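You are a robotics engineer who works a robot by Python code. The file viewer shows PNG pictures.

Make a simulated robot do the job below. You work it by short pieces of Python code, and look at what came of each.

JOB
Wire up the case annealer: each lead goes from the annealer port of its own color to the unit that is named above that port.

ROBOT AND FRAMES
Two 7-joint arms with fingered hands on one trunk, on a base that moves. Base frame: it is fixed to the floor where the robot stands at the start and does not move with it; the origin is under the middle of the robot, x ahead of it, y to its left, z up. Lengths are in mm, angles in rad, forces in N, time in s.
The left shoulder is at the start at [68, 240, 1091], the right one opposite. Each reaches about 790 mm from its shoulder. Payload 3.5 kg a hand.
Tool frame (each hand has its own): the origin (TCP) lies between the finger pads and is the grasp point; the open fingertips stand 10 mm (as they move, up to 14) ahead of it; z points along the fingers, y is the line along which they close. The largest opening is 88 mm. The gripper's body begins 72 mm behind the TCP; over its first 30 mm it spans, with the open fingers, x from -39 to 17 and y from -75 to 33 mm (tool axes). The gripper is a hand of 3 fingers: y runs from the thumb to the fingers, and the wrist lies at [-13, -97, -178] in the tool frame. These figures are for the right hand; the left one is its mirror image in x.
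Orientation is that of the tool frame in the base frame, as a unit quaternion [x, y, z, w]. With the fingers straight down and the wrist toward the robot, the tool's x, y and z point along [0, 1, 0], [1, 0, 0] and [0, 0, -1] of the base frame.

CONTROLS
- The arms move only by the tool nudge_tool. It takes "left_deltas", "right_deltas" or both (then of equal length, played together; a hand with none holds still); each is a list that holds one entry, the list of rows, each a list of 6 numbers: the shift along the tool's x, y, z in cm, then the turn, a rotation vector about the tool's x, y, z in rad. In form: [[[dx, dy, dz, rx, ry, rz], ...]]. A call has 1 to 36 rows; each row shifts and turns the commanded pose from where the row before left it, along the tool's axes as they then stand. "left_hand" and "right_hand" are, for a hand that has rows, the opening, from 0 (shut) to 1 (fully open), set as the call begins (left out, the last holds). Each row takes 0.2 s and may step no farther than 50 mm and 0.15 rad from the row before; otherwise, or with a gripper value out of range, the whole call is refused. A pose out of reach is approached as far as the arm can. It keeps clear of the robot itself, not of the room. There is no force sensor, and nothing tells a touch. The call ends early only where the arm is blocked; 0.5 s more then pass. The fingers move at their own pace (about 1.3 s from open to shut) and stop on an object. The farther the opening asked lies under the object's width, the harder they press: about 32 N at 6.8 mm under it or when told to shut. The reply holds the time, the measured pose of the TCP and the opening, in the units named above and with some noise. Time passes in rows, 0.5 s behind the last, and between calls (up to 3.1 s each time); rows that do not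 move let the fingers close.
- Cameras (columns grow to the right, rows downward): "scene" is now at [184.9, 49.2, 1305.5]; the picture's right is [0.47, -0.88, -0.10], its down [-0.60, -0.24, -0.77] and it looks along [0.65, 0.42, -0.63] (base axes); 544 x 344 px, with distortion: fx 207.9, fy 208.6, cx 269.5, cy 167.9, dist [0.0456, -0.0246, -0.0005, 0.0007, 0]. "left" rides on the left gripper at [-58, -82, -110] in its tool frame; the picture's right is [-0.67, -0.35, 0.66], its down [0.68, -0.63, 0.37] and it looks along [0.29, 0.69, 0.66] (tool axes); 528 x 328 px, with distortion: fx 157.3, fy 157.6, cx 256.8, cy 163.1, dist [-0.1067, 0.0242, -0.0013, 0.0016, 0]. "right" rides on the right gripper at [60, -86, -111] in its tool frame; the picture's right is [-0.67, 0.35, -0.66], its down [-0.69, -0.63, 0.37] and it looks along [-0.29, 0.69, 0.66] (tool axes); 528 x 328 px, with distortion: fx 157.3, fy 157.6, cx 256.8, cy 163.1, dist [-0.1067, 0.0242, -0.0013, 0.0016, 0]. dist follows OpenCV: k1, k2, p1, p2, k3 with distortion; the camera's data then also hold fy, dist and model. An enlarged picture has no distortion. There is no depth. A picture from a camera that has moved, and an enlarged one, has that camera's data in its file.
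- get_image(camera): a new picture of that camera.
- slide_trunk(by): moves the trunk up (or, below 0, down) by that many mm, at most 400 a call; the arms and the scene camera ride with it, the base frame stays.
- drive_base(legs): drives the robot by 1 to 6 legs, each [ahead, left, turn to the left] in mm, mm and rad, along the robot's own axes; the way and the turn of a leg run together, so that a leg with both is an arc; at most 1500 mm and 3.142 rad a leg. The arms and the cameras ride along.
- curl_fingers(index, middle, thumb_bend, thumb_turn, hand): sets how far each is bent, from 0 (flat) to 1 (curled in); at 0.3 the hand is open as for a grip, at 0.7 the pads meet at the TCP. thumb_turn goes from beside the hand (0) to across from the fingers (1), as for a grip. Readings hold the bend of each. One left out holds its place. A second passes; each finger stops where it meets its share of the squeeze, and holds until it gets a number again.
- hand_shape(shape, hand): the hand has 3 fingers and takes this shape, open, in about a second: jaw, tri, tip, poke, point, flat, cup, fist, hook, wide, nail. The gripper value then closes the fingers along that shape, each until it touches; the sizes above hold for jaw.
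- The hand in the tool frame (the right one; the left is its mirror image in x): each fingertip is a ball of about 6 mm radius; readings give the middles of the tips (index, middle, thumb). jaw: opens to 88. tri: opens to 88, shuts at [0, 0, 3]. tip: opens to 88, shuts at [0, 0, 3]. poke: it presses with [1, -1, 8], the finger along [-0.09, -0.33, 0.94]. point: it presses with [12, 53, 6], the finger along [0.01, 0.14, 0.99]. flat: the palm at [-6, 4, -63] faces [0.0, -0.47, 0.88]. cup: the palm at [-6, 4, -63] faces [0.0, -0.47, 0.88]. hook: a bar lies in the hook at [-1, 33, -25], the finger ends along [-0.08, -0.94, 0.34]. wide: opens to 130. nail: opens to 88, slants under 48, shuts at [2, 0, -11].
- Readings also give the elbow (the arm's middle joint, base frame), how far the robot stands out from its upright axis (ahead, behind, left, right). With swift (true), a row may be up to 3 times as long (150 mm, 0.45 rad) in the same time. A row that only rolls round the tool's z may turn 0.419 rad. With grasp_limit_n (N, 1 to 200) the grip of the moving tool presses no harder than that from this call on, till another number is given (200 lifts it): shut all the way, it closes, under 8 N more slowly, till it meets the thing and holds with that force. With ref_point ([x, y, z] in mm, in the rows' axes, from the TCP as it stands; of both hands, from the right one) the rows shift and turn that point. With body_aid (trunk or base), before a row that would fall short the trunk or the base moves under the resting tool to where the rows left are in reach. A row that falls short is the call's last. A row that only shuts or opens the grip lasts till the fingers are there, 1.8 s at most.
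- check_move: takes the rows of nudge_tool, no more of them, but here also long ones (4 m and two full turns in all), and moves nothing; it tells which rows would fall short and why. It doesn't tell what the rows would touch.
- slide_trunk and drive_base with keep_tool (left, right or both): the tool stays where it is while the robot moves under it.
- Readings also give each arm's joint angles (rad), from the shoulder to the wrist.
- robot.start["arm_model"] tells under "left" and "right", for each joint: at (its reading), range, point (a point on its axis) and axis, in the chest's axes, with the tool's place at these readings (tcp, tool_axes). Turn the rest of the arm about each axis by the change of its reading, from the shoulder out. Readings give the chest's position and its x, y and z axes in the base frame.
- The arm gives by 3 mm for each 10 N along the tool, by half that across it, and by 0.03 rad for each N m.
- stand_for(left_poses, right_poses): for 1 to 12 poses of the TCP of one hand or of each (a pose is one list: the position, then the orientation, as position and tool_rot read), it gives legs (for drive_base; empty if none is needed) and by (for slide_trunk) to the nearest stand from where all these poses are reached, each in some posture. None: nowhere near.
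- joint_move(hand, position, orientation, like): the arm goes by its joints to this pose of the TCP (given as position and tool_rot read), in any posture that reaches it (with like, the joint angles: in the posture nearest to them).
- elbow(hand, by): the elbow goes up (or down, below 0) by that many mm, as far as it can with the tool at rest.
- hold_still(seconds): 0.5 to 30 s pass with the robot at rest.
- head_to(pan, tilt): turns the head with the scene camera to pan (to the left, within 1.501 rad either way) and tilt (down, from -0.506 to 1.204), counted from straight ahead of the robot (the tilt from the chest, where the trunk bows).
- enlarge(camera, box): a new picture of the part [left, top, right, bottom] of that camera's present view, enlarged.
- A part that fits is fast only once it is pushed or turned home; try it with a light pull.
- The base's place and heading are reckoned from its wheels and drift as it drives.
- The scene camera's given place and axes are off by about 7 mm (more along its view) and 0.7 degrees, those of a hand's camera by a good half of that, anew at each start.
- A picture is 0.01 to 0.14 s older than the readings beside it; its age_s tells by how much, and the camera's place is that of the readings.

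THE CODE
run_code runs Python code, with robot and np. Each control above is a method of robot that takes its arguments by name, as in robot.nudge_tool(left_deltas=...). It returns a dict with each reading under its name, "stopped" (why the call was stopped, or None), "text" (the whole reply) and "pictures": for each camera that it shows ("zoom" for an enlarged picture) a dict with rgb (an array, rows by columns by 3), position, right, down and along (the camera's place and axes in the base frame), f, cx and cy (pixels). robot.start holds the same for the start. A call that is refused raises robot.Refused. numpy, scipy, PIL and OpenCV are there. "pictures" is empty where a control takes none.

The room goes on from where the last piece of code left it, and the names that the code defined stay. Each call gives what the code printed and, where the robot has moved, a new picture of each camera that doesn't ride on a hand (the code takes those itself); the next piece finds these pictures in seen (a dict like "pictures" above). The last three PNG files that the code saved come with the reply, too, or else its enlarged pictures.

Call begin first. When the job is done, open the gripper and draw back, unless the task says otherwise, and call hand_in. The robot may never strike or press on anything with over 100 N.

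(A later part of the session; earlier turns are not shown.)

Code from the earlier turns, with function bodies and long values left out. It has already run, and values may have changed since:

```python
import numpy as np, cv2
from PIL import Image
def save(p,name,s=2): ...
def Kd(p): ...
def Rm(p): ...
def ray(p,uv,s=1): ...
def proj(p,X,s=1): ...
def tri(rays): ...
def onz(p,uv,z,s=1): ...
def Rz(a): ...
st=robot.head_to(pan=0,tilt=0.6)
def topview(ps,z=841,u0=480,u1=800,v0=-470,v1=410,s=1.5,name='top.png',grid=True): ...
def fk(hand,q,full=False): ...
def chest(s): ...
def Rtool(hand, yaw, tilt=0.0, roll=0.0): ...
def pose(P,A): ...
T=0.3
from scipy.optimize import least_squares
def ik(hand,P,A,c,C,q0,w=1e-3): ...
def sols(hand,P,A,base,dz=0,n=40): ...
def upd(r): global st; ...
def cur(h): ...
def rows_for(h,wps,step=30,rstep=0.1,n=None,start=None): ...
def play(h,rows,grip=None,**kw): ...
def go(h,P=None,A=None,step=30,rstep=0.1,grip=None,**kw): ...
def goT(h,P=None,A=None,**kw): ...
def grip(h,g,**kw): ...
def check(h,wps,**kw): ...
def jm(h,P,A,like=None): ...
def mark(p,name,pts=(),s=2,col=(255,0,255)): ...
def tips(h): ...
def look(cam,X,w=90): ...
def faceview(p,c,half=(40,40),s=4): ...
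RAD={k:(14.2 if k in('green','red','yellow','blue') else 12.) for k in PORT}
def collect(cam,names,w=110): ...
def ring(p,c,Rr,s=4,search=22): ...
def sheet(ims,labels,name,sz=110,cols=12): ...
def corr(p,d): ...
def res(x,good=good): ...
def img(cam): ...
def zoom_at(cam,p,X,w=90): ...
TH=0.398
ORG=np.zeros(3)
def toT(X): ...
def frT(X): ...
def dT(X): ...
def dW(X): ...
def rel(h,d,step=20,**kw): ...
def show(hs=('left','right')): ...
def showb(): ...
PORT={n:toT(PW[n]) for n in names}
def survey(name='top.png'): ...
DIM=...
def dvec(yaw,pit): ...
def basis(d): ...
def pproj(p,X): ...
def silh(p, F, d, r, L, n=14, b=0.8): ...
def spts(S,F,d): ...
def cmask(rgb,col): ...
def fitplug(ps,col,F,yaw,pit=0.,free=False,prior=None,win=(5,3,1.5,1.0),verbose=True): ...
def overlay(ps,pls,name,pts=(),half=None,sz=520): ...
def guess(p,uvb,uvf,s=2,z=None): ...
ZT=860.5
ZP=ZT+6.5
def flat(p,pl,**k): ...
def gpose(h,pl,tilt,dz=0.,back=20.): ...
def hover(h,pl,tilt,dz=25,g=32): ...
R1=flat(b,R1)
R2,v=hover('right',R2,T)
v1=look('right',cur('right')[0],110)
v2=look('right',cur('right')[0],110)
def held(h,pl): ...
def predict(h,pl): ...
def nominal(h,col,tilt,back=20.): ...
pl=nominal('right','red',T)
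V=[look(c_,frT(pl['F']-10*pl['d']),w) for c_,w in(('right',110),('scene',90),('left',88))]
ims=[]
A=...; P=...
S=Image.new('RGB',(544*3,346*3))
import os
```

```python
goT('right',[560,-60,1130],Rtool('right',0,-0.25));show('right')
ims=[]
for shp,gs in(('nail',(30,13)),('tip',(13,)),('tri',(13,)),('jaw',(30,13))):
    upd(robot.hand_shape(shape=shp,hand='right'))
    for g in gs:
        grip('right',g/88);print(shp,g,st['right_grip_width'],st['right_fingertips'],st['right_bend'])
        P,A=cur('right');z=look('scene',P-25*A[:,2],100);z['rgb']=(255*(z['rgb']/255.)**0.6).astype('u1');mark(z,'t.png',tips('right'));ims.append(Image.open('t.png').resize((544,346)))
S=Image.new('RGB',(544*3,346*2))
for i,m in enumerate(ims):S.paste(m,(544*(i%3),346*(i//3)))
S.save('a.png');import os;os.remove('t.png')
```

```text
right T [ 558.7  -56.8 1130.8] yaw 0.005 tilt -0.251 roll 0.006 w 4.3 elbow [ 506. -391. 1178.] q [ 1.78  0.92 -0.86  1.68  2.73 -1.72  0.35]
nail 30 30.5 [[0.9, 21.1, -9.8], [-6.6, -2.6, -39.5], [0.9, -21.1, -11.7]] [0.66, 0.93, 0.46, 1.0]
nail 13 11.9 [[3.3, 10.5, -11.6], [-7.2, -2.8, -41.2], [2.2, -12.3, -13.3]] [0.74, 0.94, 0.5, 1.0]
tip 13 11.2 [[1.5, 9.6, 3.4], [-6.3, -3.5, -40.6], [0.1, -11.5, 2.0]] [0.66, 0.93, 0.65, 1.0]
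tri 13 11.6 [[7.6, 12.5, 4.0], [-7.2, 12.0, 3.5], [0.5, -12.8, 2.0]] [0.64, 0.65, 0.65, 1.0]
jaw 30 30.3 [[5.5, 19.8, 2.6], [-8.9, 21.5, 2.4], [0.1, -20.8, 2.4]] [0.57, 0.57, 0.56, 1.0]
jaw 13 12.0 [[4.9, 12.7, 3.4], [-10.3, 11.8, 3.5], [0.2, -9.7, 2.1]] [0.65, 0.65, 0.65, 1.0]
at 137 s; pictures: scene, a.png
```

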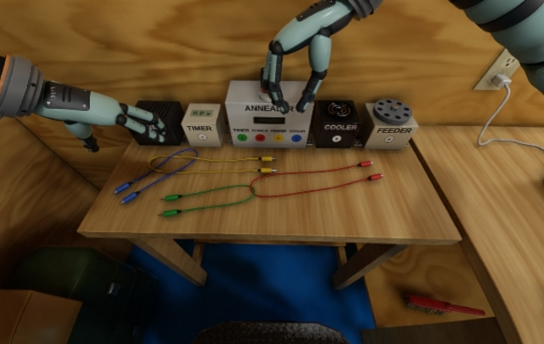

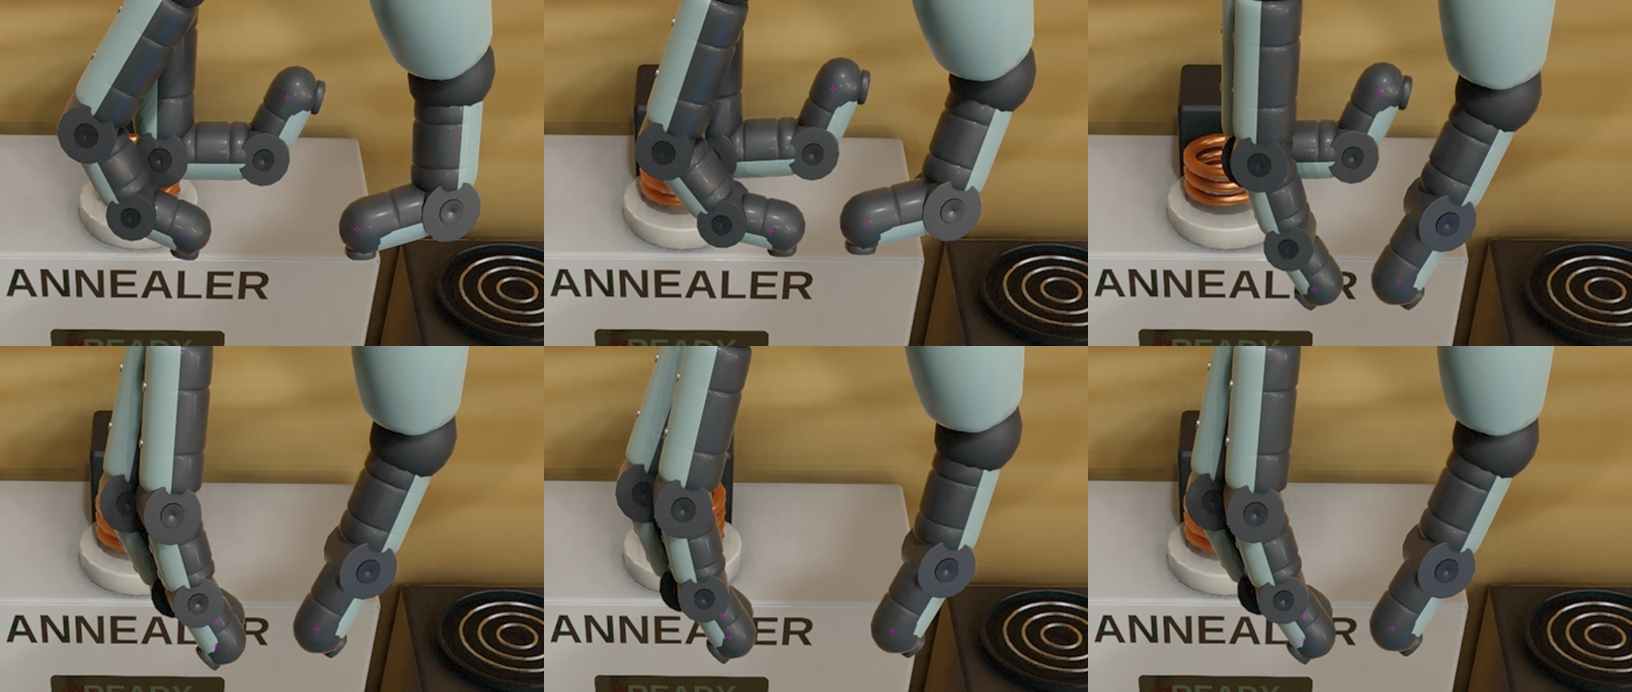

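```python
upd(robot.hand_shape(shape='tip',hand='right'))
s_=look('scene',frT([660,-287,ZP]),90)
R2=flat(s_,R2);R1=flat(s_,R1)
T=0.35
def gpose(h,pl,tilt,dz=0.,back=18.):
    A=Rtool(h,pl['yaw'],tilt)
    C=pl['F']-back*dvec(pl['yaw'],0);C=np.r_[C[:2],ZT+6+dz]
    return frT(C)-A@np.array([0.3*(1 if h=='right' else -1),-0.5,2.6]),A
goT('right',[600,-200,1030],Rtool('right',-0.6,T),grip=32/88)
go('right',*gpose('right',R2,T,70))
R2,v=hover('right',R2,T,dz=30)
overlay([s_,v],R2,'a.png',pts=tips('right'),half=45,sz=600)
```

```text
red F [ 641.78 -304.76  867.  ] yaw -1.277 pit -0.001 r 6.50 L 28.00 n [49] med 0.10
red F [ 683.81 -291.15  867.  ] yaw -1.328 pit -0.000 r 6.50 L 28.00 n [48] med 0.09
red F [ 640.92 -305.69  867.  ] yaw -1.297 pit 0.001 r 6.50 L 28.00 n [28] med 0.08
right T [ 635.4 -288.   896.2] yaw -1.276 tilt 0.347 roll -0.006 w 32.0 elbow [ 397. -524. 1103.] q [ 1.21  1.39 -1.06  2.3   1.25 -1.6   1.4 ]
at 143 s; pictures: scene, a.png
```

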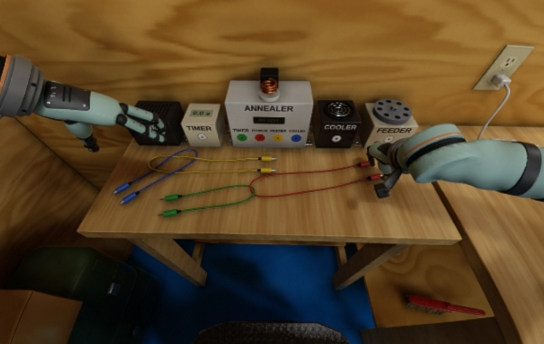

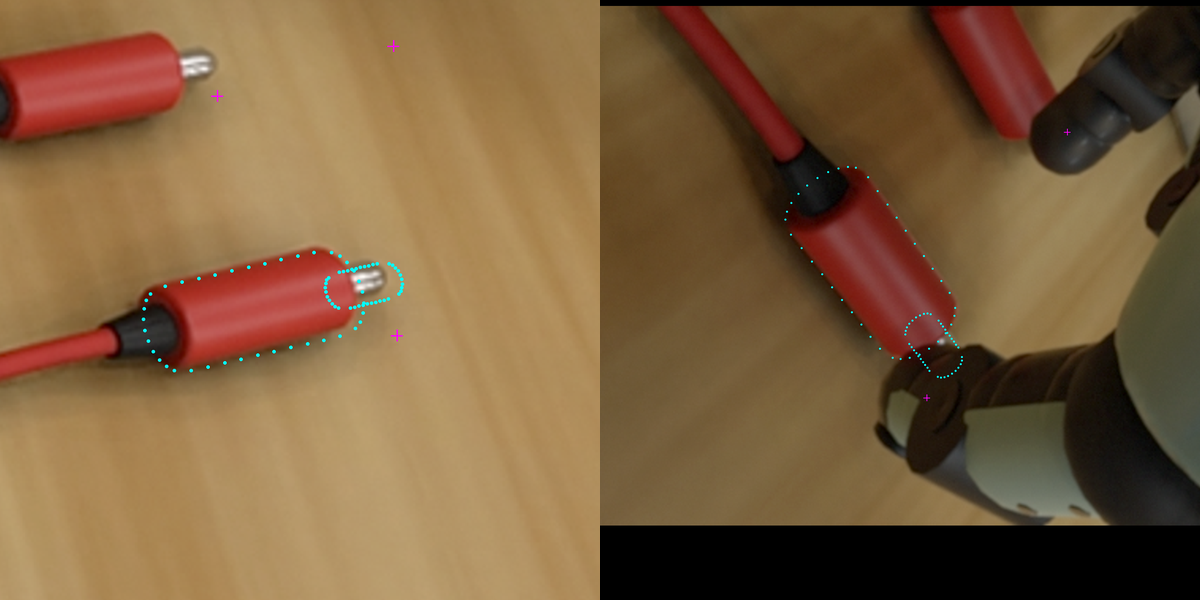

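```python
R2['yaw']=-1.29
P,A=gpose('right',R2,T,3)
go('right',P+[0,0,5],A,step=10,grip=24/88);go('right',P,A,step=3);show('right');print(toT(P))
for i in range(6):
    rel('right',[0,0,-1]);print(i+1,toT(cur('right')[0]).round(2),st['right_fingertips'][0],st['right_fingertips'][2])
```

```text
right T [ 638.1 -288.9  870.7] yaw -1.290 tilt 0.348 roll -0.005 w 20.0 elbow [ 400. -522. 1087.] q [ 1.15  1.36 -1.08  2.27  1.17 -1.58  1.42]
[ 636.242 -287.675  872.045]
1 [ 638.24 -288.84  870.5 ] [0.2, 17.7, 4.2] [0.3, -19.9, 2.8]
2 [ 638.93 -288.48  870.6 ] [0.1, 17.9, 2.8] [-0.7, -19.7, 2.4]
3 [ 636.96 -287.76  870.2 ] [0.5, 11.6, 2.0] [1.3, -8.6, -0.2]
4 [ 636.96 -287.76  870.7 ] [1.1, 19.2, 2.9] [0.5, -19.3, 2.3]
5 [ 637.44 -287.64  870.8 ] [0.2, 19.1, 3.8] [-0.2, -17.7, 2.1]
6 [ 637.22 -287.65  870.7 ] [-0.8, 19.2, 2.6] [-0.4, -18.0, 1.0]
at 149 s; pictures: scene
```

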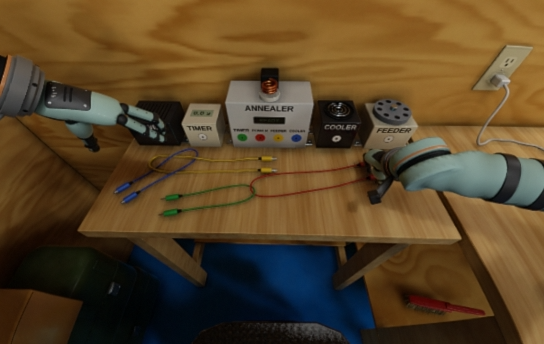

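```python
v1=look('right',cur('right')[0],110)
for i in range(6):
    rel('right',[0,0,1]);print(i+1,toT(cur('right')[0]).round(2),st['right_fingertips'][0],st['right_fingertips'][2],st['right_grip_width'])
v2=look('right',cur('right')[0],110)
pl=flat(v2,R2)
overlay([v1,v2],pl,'a.png',pts=tips('right'),half=40,sz=600)
```

```text
1 [ 637.85 -288.46  871.1 ] [-0.8, 19.2, 2.6] [0.5, -18.8, 2.2] 25.6
2 [ 637.95 -288.5   871.2 ] [-0.8, 19.2, 2.6] [0.5, -18.8, 2.2] 24.7
3 [ 638.16 -288.26  871.2 ] [-0.9, 18.2, 2.7] [0.5, -18.8, 2.2] 24.0
4 [ 638.02 -288.32  871.2 ] [-0.9, 18.2, 2.7] [0.5, -18.8, 2.2] 23.7
5 [ 638.13 -288.58  871.5 ] [0.0, 17.3, 4.2] [-0.4, -17.7, 2.2] 21.7
6 [ 638.43 -287.62  871.5 ] [-0.2, 16.2, 4.4] [0.0, -19.2, 2.8] 21.7
red F [ 639.13 -308.79  867.  ] yaw -1.289 pit -0.001 r 6.50 L 28.00 n [17] med 0.07
at 151 s; pictures: scene, a.png
```

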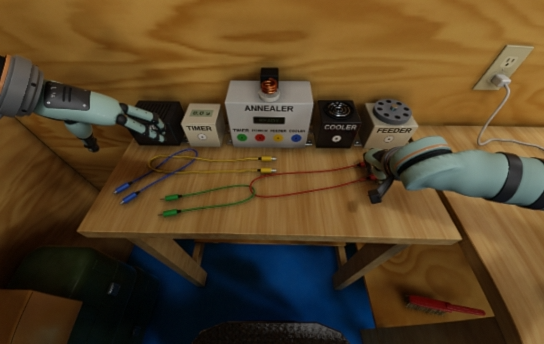

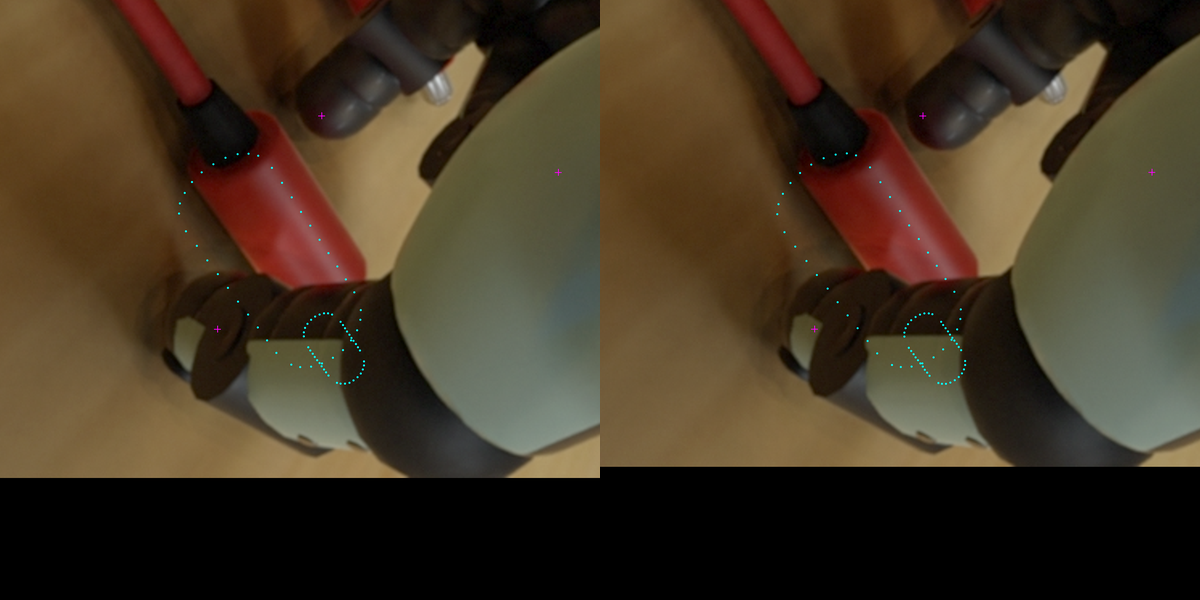

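```python
goT('left',[620,60,1000],Rtool('left',0,0.6));goT('left',[640,-70,930],Rtool('left',0,0.8));show('left')
v3=look('left',cur('right')[0],88);print(toT(v3['position']))
v3b=dict(v3);v3b['rgb']=(255*(v3['rgb']/255.)**0.7).astype('u1');mark(v3b,'a.png',tips('right'),s=3)
```

```text
left T [639.8 -68.4 926.7] yaw -0.010 tilt 0.803 roll -0.006 w 87.8 elbow [480. 299. 970.] q [ 1.18  0.6  -0.9   2.11  0.99 -1.38  0.09]
[510.538  23.059 961.054]
at 155 s; pictures: scene, a.png
```

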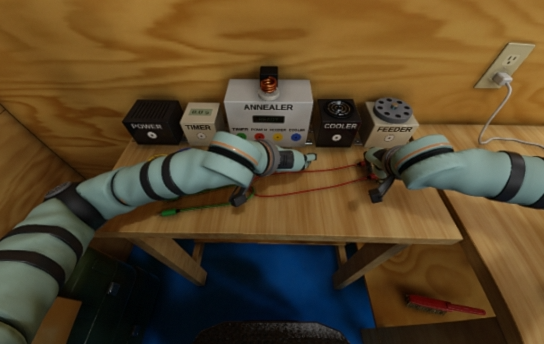

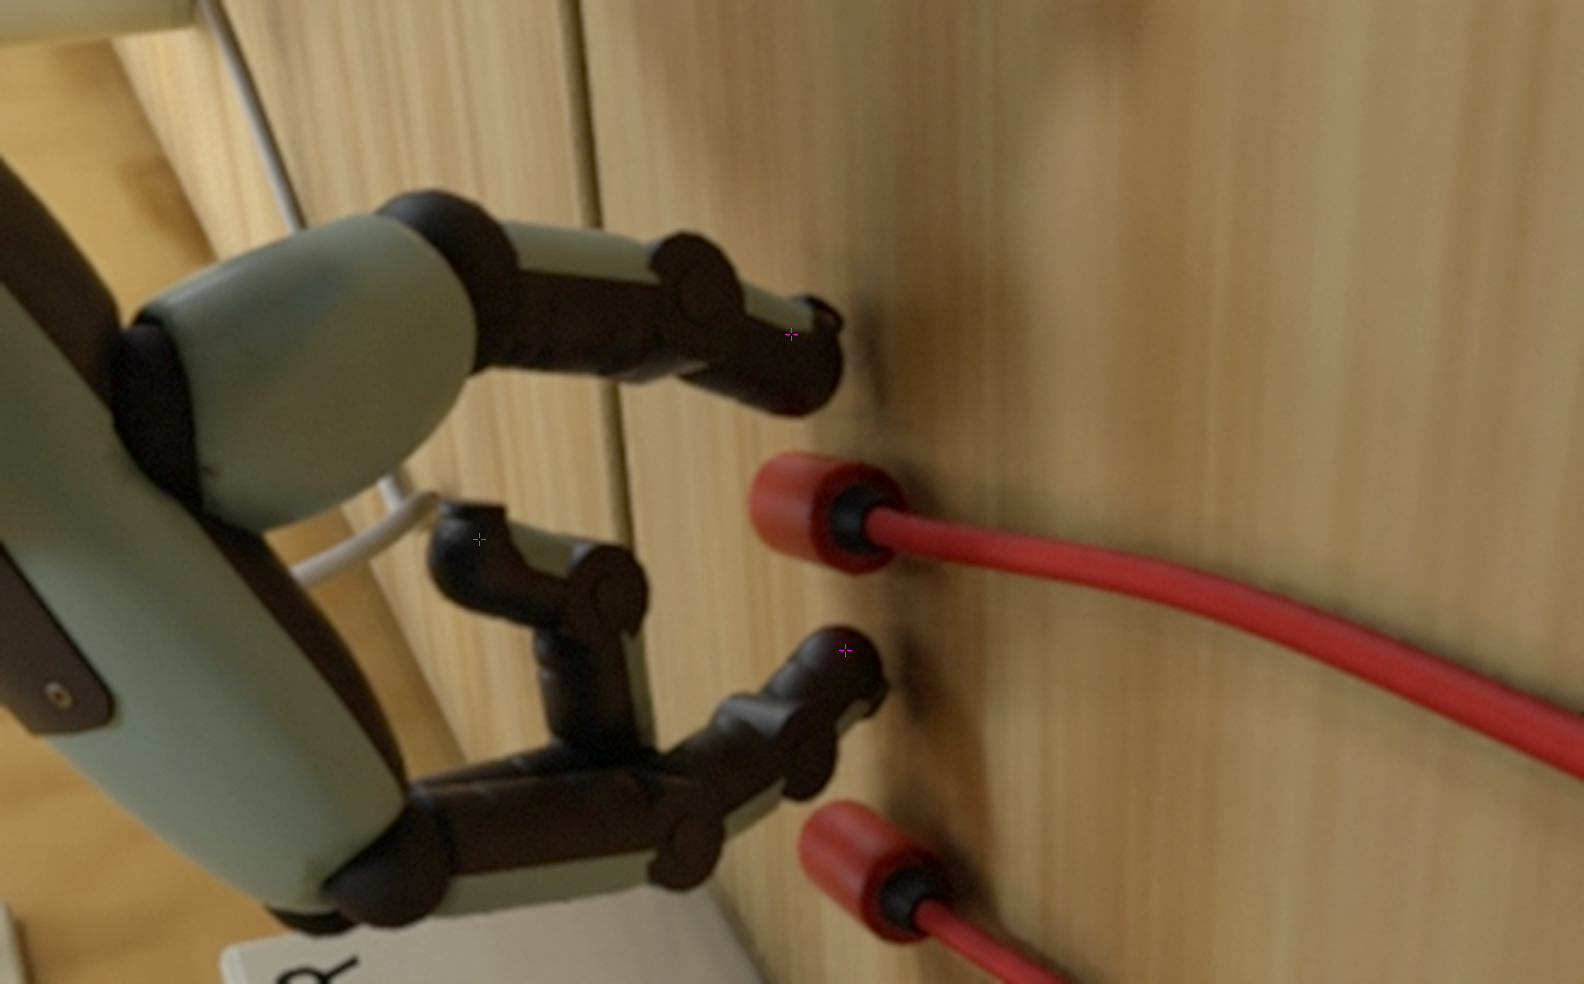

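```python
def zr(tag=''): print(tag,toT(cur('right')[0]).round(2),st['right_fingertips'][0],st['right_fingertips'][2],st['right_grip_width'])
rel('right',[0,0,8]);zr('up8')
for i in range(4): rel('right',[0,0,-1]);zr('-1')
ims=[]
def side():
    v=look('left',frT([638,-288,872]),88);v['rgb']=(255*(v['rgb']/255.)**0.7).astype('u1');ims.append(Image.fromarray(v['rgb'][60:260,200:350]).resize((450,600),Image.LANCZOS))
side()
for i in range(3): rel('right',[0,0,-3]);zr('-3');side()
def strip(ims,name):
    S=Image.new('RGB',(sum(m.width for m in ims),max(m.height for m in ims)));x_=0
    for m in ims:S.paste(m,(x_,0));x_+=m.width
    S.save(name)
strip(ims,'a.png')
```

```text
up8 [ 637.93 -288.28  880.  ] [0.7, 17.4, 4.0] [0.0, -19.2, 2.8] 22.8
-1 [ 637.07 -288.78  878.6 ] [0.7, 17.4, 4.0] [0.0, -19.2, 2.8] 22.8
-1 [ 639.11 -289.1   877.8 ] [0.7, 17.4, 4.0] [0.0, -19.2, 2.8] 22.8
-1 [ 638.07 -288.99  875.7 ] [0.7, 17.4, 4.0] [0.0, -19.2, 2.8] 22.8
-1 [ 637.63 -289.78  875.  ] [0.7, 17.4, 4.0] [0.0, -19.2, 2.8] 22.8
-3 [ 637.07 -287.48  872.3 ] [0.7, 17.4, 4.0] [0.0, -19.2, 2.8] 22.8
-3 [ 638.9  -288.04  871.2 ] [-0.4, 16.9, 3.4] [0.0, -19.5, 1.7] 23.3
-3 [ 637.94 -287.74  870.4 ] [-0.7, 16.9, 2.5] [-0.2, -17.7, 2.1] 25.2
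at 160 s; pictures: scene, a.png
```

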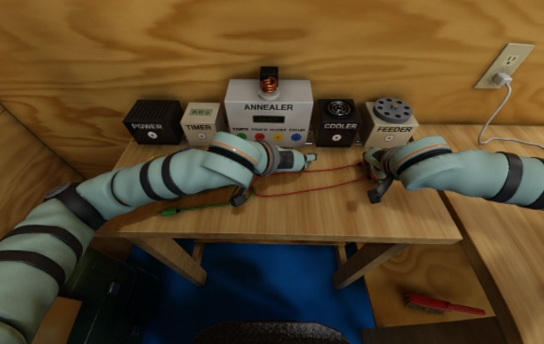

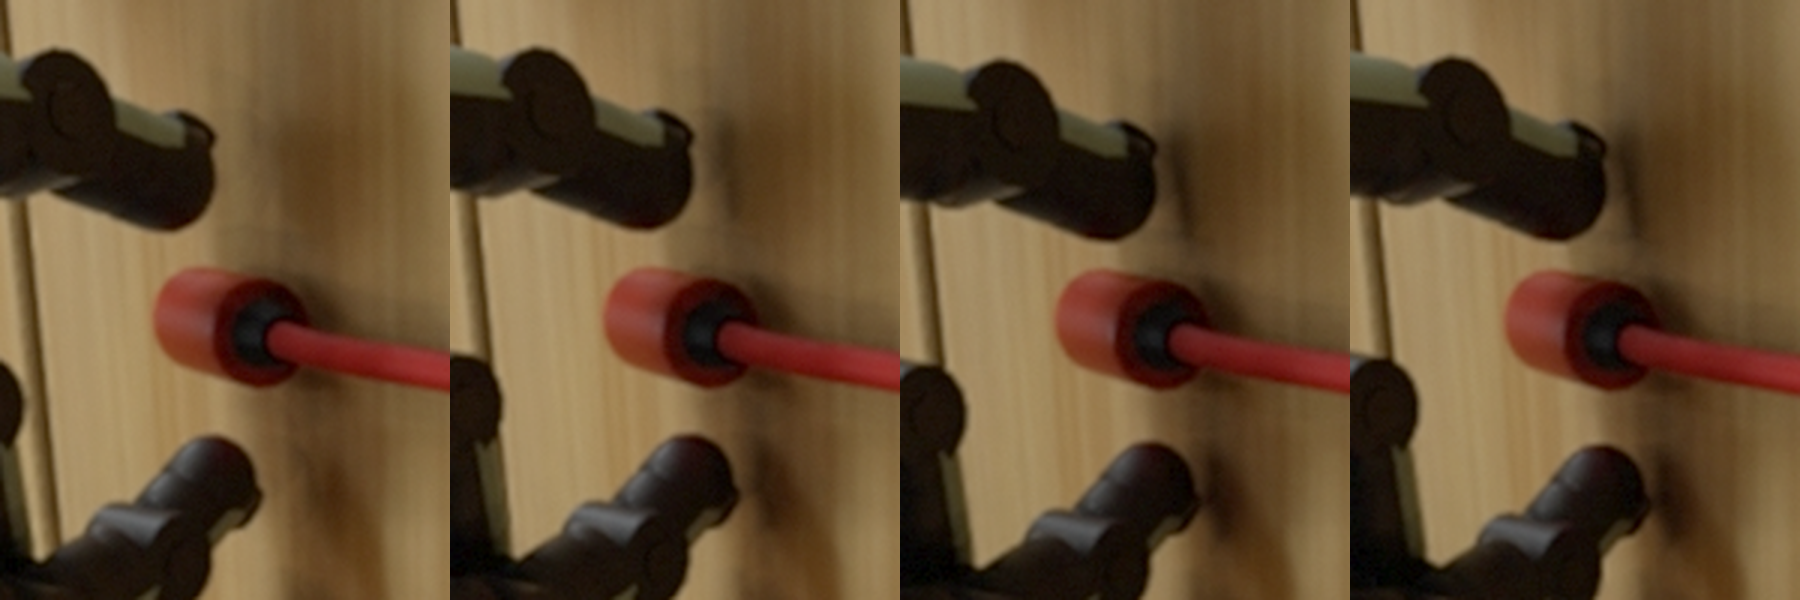

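```python
ims=[]
rel('right',[0,0,3]);zr()
grip('right',0.,grasp_limit_n=12);zr('shut');side()
upd(robot.hold_still(seconds=1));zr('shut');side()
rel('right',[0,0,8],step=4);zr('lift');side()
upd(robot.hold_still(seconds=2));zr('wait');side()
strip(ims,'a.png')
```

```text
[ 636.92 -288.61  870.7 ] [-0.3, 19.4, 2.6] [0.3, -19.0, 1.6] 26.3
shut [ 636.79 -288.67  870.7 ] [0.3, 17.8, 2.9] [0.3, -19.0, 1.6] 25.8
shut [ 636.79 -288.67  870.7 ] [0.3, 17.8, 2.9] [0.3, -19.0, 1.6] 25.8
lift [ 638.28 -287.45  878.2 ] [0.3, 17.8, 2.9] [0.3, -19.0, 1.6] 25.8
wait [ 638.33 -287.58  878.1 ] [0.3, 17.8, 2.9] [0.3, -19.0, 1.6] 25.8
at 170 s; pictures: scene, a.png
```

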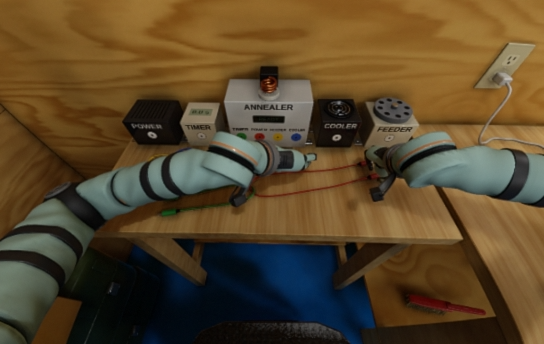

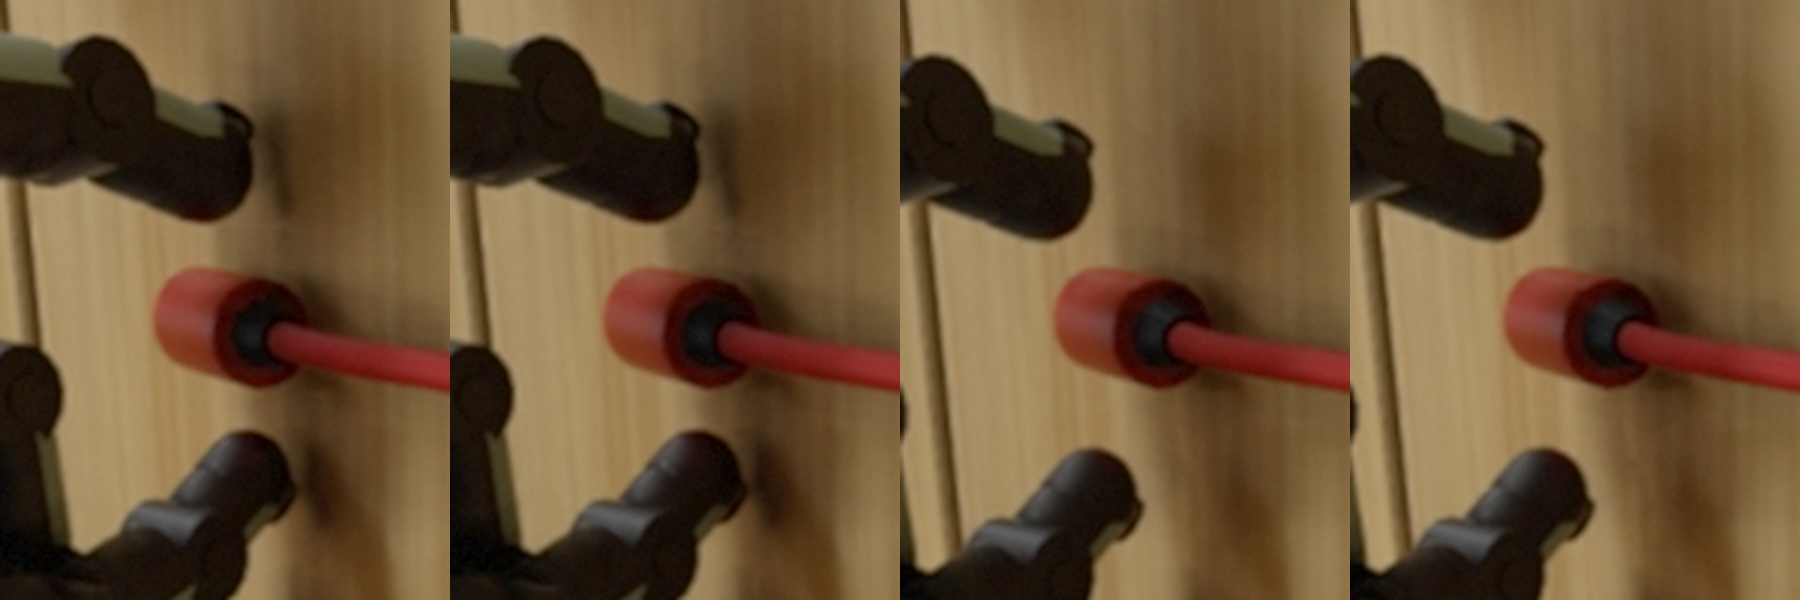

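```python
rel('right',[0,0,50]);
upd(robot.hand_shape(shape='nail',hand='right'));grip('right',28/88);zr()
s_=look('scene',frT([640,-295,ZP]),90);v=look('right',frT([640,-295,ZP]),110);v3=look('left',frT([640,-295,ZP]),88)
pl=fitplug([v,v3],'red',R2['F'],R2['yaw'],free=True)
pl1=fitplug([v,v3],'red',R1['F'],R1['yaw'],free=True)
overlay([s_,v,v3],[pl,pl1],'a.png',half=45)
```

```text
[ 638.42 -288.16  927.5 ] [1.9, 20.1, -11.0] [1.2, -21.4, -11.1] 27.9
red F [ 642.88 -305.38  867.42] yaw -1.302 pit 0.028 r 6.21 L 28.26 n [35, 48] med 0.09
red F [ 684.16 -291.83  867.33] yaw -1.326 pit -0.006 r 6.33 L 29.64 n [25, 47] med 0.10
at 176 s; pictures: scene, a.png
```

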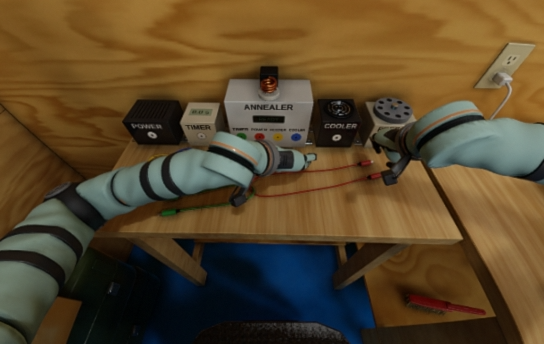

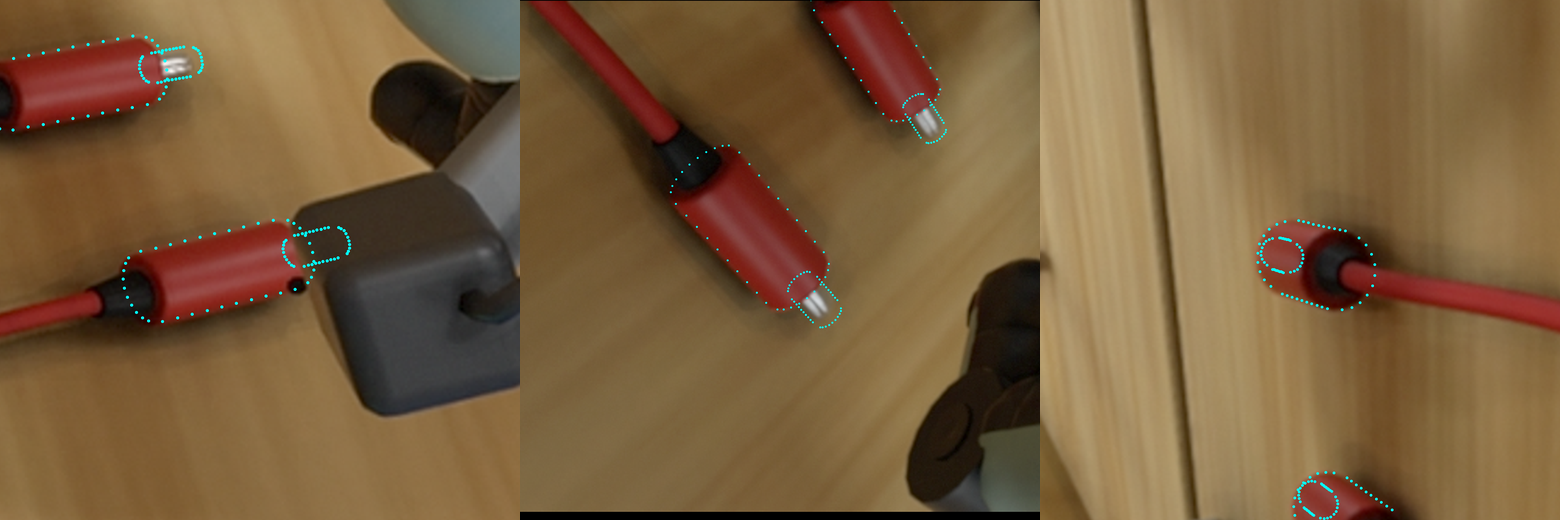

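```python
for k in DIM:DIM[k]['r']=6.25
ZT=861.;ZP=867.3;R2=pl;R1=pl1
CT={'tip':np.array([0.3,-0.5,2.6]),'nail':np.array([2.,-0.5,-11.3]),'jaw':np.array([0.,-0.5,3.])}
def gpose(h,pl,tilt,dz=0.,back=18.,shape=None):
    A=Rtool(h,pl['yaw'],tilt);c=CT[shape or st[h+'_shape']]*[1 if h=='right' else -1,1,1]
    C=pl['F']-back*dvec(pl['yaw'],0);C=np.r_[C[:2],ZP+dz]
    return frT(C)-A@c,A
def pinch(h):
    P,A=cur(h);return toT(P+A@(CT[st[h+'_shape']]*[1 if h=='right' else -1,1,1]))
def zr(tag='',h='right'): print(tag,pinch(h).round(1),st[h+'_fingertips'][0],st[h+'_fingertips'][2],st[h+'_grip_width'])
ims=[]
go('right',*gpose('right',R2,T,20));go('right',*gpose('right',R2,T,7),step=6);zr();side()
for i in range(3): rel('right',[0,0,-2.5]);zr('-2.5');side()
strip(ims,'a.png')
```

```text
[ 639.3 -286.5  876.6] [1.9, 20.1, -11.0] [1.2, -21.4, -11.1] 28.1
-2.5 [ 638.  -286.2  873. ] [1.9, 20.1, -11.0] [1.2, -21.4, -11.1] 28.1
-2.5 [ 638.5 -287.2  870.2] [1.9, 20.1, -11.0] [1.2, -21.4, -11.1] 28.1
-2.5 [ 638.2 -286.7  867.3] [1.9, 20.1, -11.0] [1.2, -21.4, -11.1] 28.1
at 179 s; pictures: scene, a.png
```

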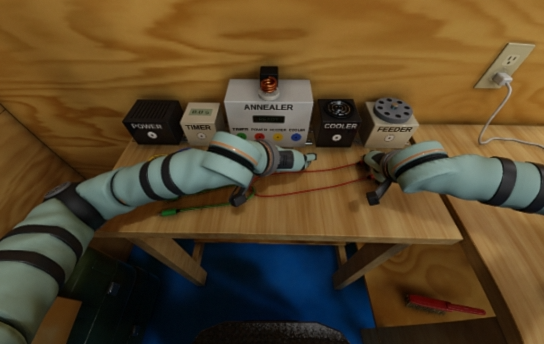

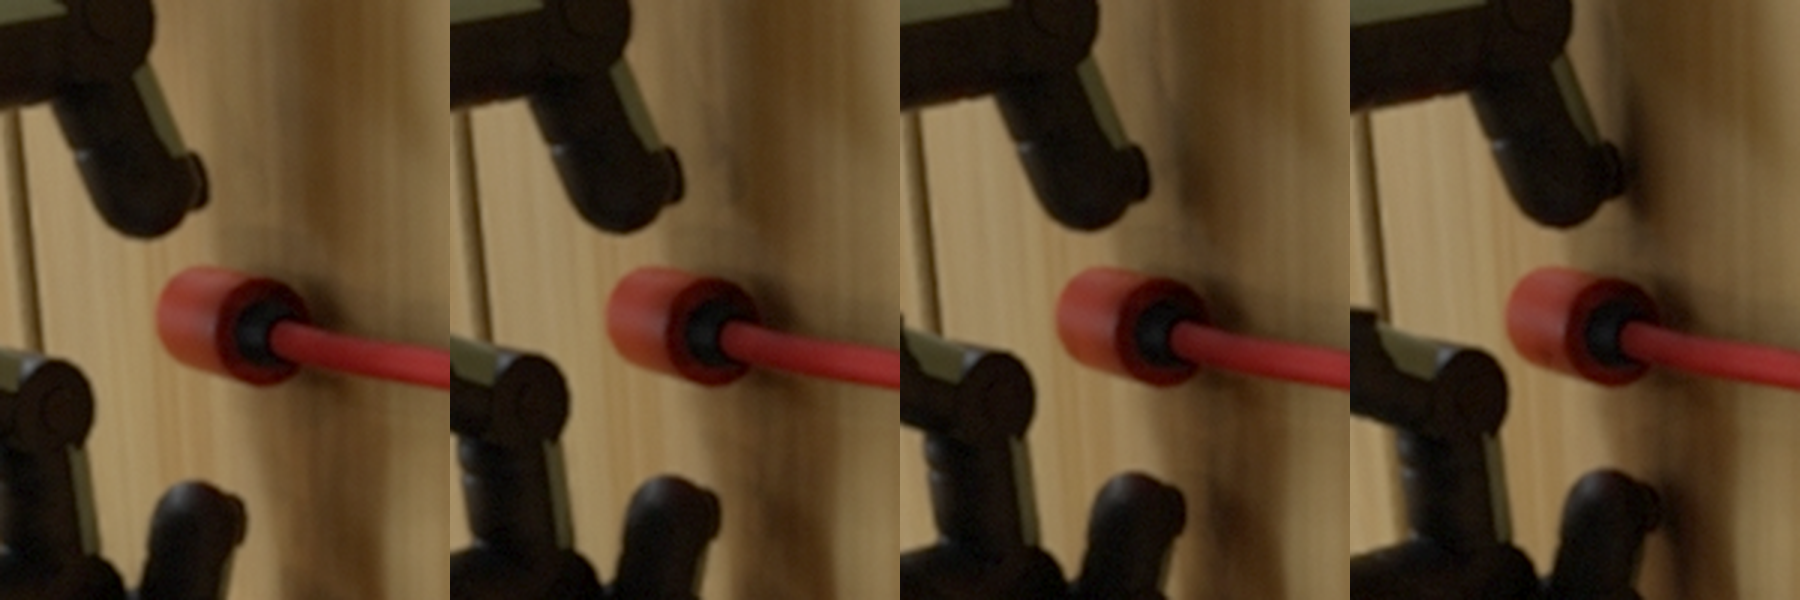

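```python
ims=[]
rel('right',[0,0,-1.5]);zr();side()
grip('right',0.,grasp_limit_n=12);zr('shut');side()
rel('right',[0,0,8],step=4);zr('lift');side()
upd(robot.hold_still(seconds=2));zr('wait');side()
strip(ims,'a.png')
```

```text
[ 638.9 -286.4  867.9] [1.1, 20.2, -11.4] [1.2, -21.4, -11.1] 28.7
shut [ 638.7 -285.6  867.3] [1.2, 13.4, -10.0] [1.2, -15.7, -10.6] 18.8
lift [ 638.3 -287.3  874.5] [2.1, 7.7, -11.4] [3.3, -13.3, -12.6] 8.4
wait [ 638.4 -287.2  874.3] [3.1, 7.6, -9.7] [3.3, -13.3, -12.6] 7.3
at 184 s; pictures: scene, a.png
```

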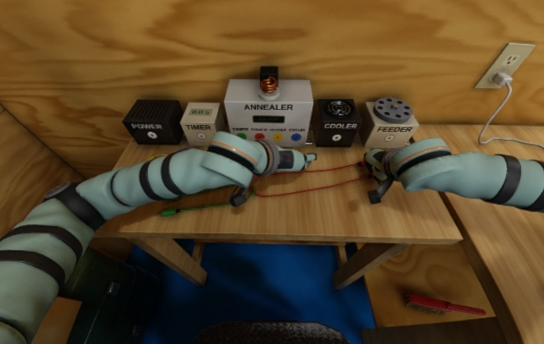

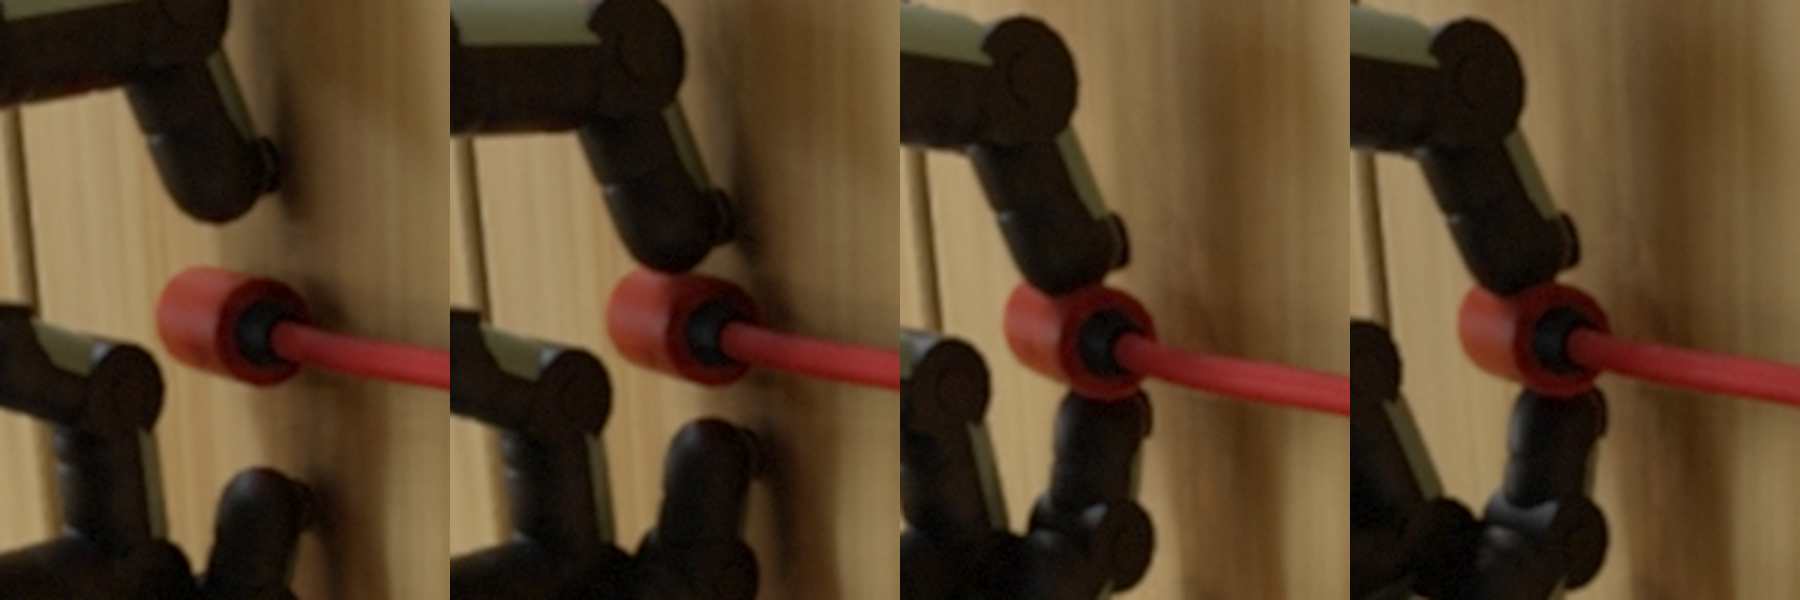

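```python
def nominal(h,col,tilt,back=18.):
    sg=-1 if h=='right' else 1;dt=np.array([sg*np.cos(tilt),0,np.sin(tilt)])
    f=np.array(st[h+'_fingertips']);c=(f[0]+f[2])/2
    return predict(h,dict(col=col,r=DIM[col]['r'],L=DIM[col]['L'],dt=dt,Ft=dt*back+c))
def gop(h,C,A=None,**kw):
    A=cur(h)[1] if A is None else A
    return go(h,frT(C)-A@(CT[st[h+'_shape']]*[1 if h=='right' else -1,1,1]),A,**kw)
gop('right',[630,-283,900],step=8);zr()
gop('right',[640,-240,902],Rtool('right',-0.2,T),step=8,rstep=0.06);zr();show('right')
pl=nominal('right','red',T);print(pl['F'],pl['yaw'],pl['pit'])
V=[look(c_,frT(pl['F']-10*pl['d']),w) for c_,w in(('right',110),('scene',90),('left',88))]
overlay(V,pl,'a.png',pts=tips('right'),half=35,sz=520)
```

```text
[ 630.9 -281.6  899.6] [2.9, 8.4, -10.4] [3.3, -13.3, -12.6] 7.7
 [ 640.3 -241.3  903.8] [3.0, 7.5, -11.5] [3.3, -13.3, -12.6] 7.6
right T [ 646.  -242.   893.9] yaw -0.203 tilt 0.350 roll 0.002 w 7.6 elbow [ 384. -537. 1106.] q [ 1.16  1.46 -1.02  2.09  1.77 -0.83 -0.34]
[ 656.107 -247.044  904.13 ] -0.20233940896548777 -0.0003365856359581786
at 189 s; pictures: scene, a.png
```

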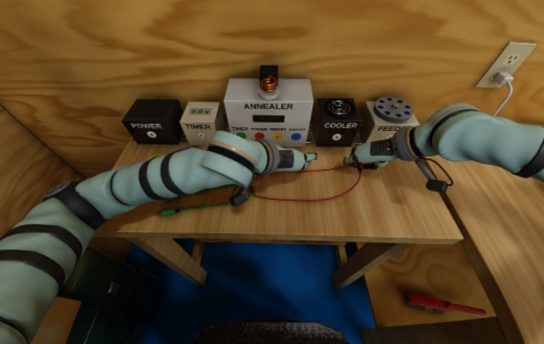

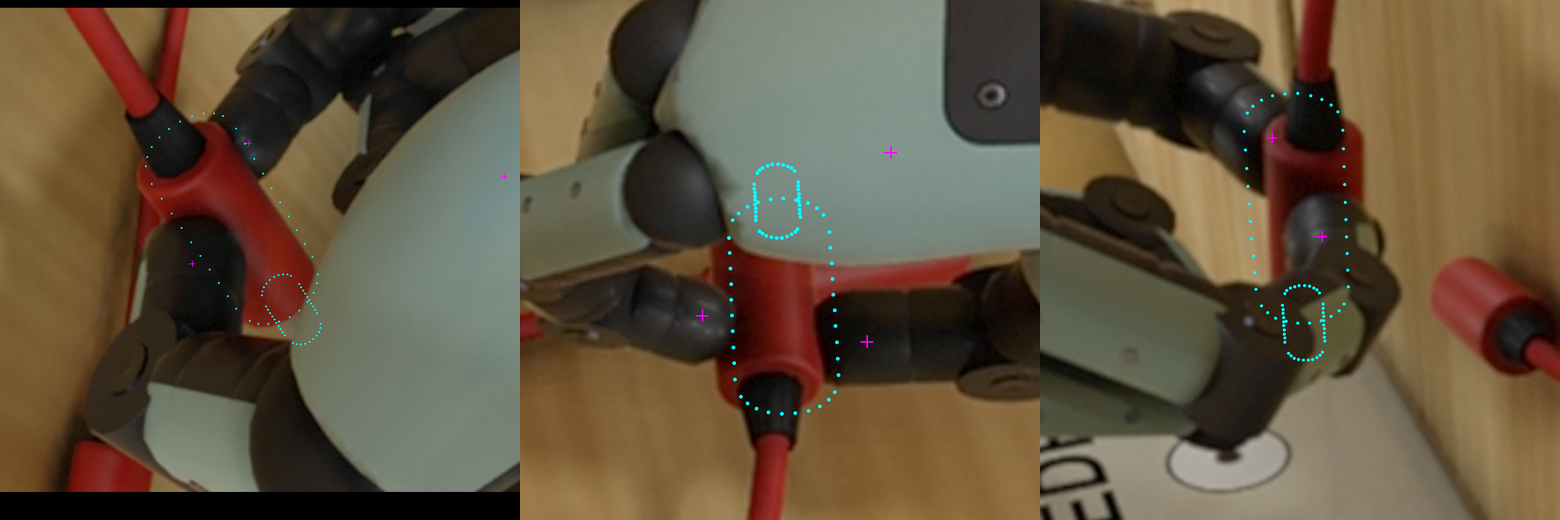

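```python
goT('left',[600,0,1000],Rtool('left',0,0.5));goT('left',[560,200,1060],Rtool('left',0.3,T))
P=np.array([528,-290,885.]);A=Rtool('right',-1.6,T)
check('right',[(frT([600,-280,890]),Rtool('right',-1.2,T)),(frT([528,-290,875]),A),(frT([528,-290,858]),A)])
```

```text
right hand would fall short: row 13, 14, 15 (row 13: joint 4 at its end (1 is at the shoulder); short by 11.0 mm and 0.052 rad; another posture of the arm reaches the last pose; with body_aid the robot looks for a place from which the rows are in reach)
right fingertips at the last pose, as now bent (base frame): [[603.0, -56.0, 866.0], [593.0, -56.0, 905.0], [584.0, -64.0, 868.0]]
at 193 s; pictures: scene
```

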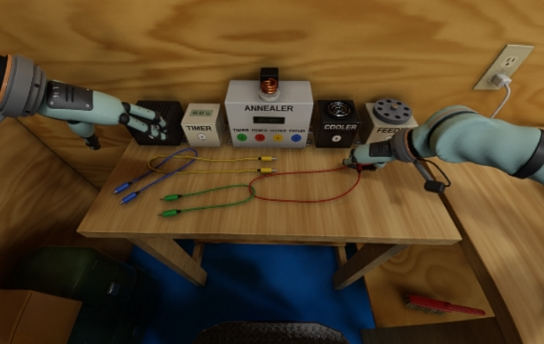

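```python
def register(ns=('power','timer','green','red','yellow','blue','cooler','feeder'),cam='scene'):
    global TH,ORG
    p=img(cam);ob=[]
    for n in ns:
        z=zoom_at(cam,p,frT(PORT[n]),90);uv,ctr,r_,sc,inl,_=ring(z,PORT[n],RAD[n],search=16)
        if inl>0.75:ob.append((z,uv,n))
    def f(q):
        o=[]
        for z,uv,n in ob:
            X=PORT[n]@Rz(q[2]).T+[q[0],q[1],0];o+=list((pproj(z,X[None])[0]-uv)/z['f']*((X-z['position'])@z['along']))
        return np.array(o)
    s_=least_squares(f,[ORG[0],ORG[1],TH],x_scale=[1,1,.002],loss='soft_l1');ORG=np.r_[s_.x[:2],0];TH=s_.x[2]
    print('reg',[o[2] for o in ob],ORG,round(TH,4),'res',np.abs(s_.fun).max().round(2));showb()
RAD={k:(14. if k in('green','red','yellow','blue') else 11.7) for k in PORT}
def drive(u=None,v=None,**kw):
    b=st['robot x, y, heading'];c=toT([b[0],b[1],0]);t=np.array([c[0] if u is None else u,c[1] if v is None else v,0])
    d=Rz(b[2]).T@(frT(t)-frT(c));return upd(robot.drive_base(legs=[[float(d[0]),float(d[1]),float(TH-b[2])]],**kw))
gop('right',[635,-290,895],Rtool('right',-1.4,T),step=10,rstep=0.07);zr();showb()
drive(u=45);register(('power','timer','red','blue','cooler'));zr();show('right')
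```

```text
[ 633.5 -291.4  893.5] [3.0, 7.5, -11.5] [3.3, -13.3, -12.6] 7.8
base [137.029 -39.171] 0.023 chest z 1097.0 t 197.5
reg ['timer', 'red', 'blue', 'cooler'] [1.161 0.202 0.   ] 0.3992 res 0.22
base [ 43.2   -32.768] -0.002 chest z 1097.3 t 199.2
 [ 535.8 -300.8  891.7] [3.0, 7.5, -11.5] [2.7, -13.1, -11.6] 7.8
right T [ 537.2 -306.5  881.8] yaw -1.420 tilt 0.350 roll 0.000 w 7.8 elbow [ 301. -527. 1098.] q [ 1.21  1.37 -1.1   2.28  1.25 -1.7   1.56]
at 199 s; pictures: scene, 462_zoom.png, 463_zoom.png, 464_zoom.png
```

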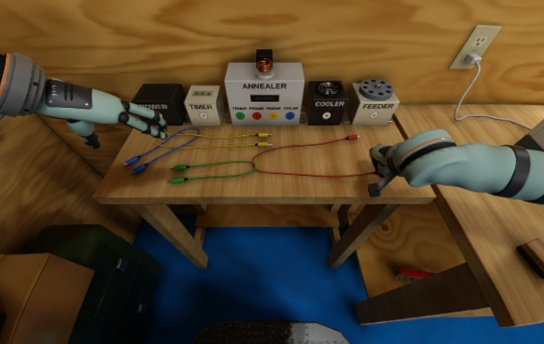

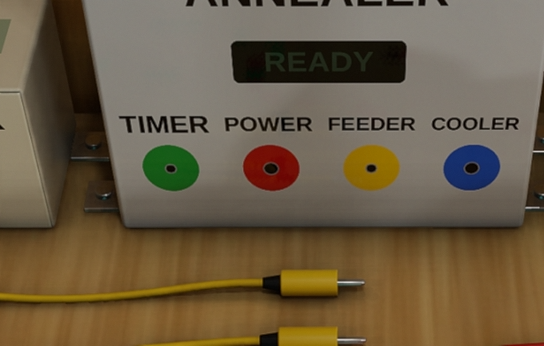

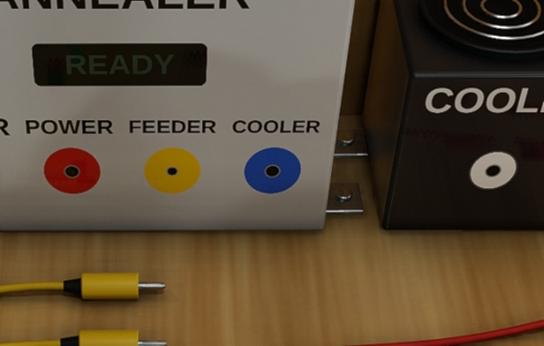

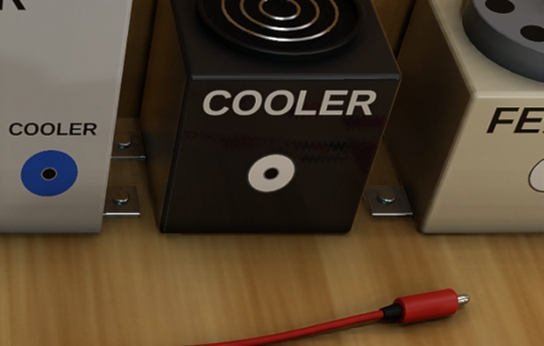

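```python
def laydown(h,C,yaw,tilt=None):
    A=Rtool(h,yaw,tilt or T)
    gop(h,[C[0],C[1],ZP+12],A,step=10,rstep=0.06);gop(h,[C[0],C[1],ZP+1.5],A,step=4);zr('down',h)
    grip(h,28/88);upd(robot.hold_still(seconds=0.5));zr('open',h)
    rel(h,[0,0,45],step=12)
laydown('right',[530,-300],-1.55);show('right')
s_=look('scene',frT([680,-280,ZP]),90);R1=flat(s_,R1)
go('right',*gpose('right',R1,T,50))
R1,v=hover('right',R1,T,dz=25,g=28)
overlay([s_,v],R1,'a.png',pts=tips('right'),half=45,sz=500)
```

```text
down [ 529.3 -299.1  868.4] [3.1, 7.6, -11.2] [2.2, -12.7, -11.0] 7.9
open [ 529.4 -299.4  868.4] [0.2, 20.4, -10.9] [2.2, -21.2, -11.4] 29.1
right T [ 530.7 -307.   904.9] yaw -1.559 tilt 0.350 roll 0.005 w 29.1 elbow [ 311. -519. 1105.] q [ 1.28  1.35 -1.1   2.31  1.4  -1.89  1.76]
red F [ 684.14 -290.97  867.3 ] yaw -1.342 pit 0.004 r 6.25 L 28.00 n [47] med 0.09
red F [ 684.43 -291.68  867.3 ] yaw -1.352 pit -0.000 r 6.25 L 28.00 n [23] med 0.07
right T [ 680.2 -279.3  881.8] yaw -1.336 tilt 0.345 roll -0.001 w 29.1 elbow [ 371. -460. 1058.] q [ 1.31  1.03 -1.05  1.67  1.2  -1.49  1.09]
at 207 s; pictures: scene, a.png
```

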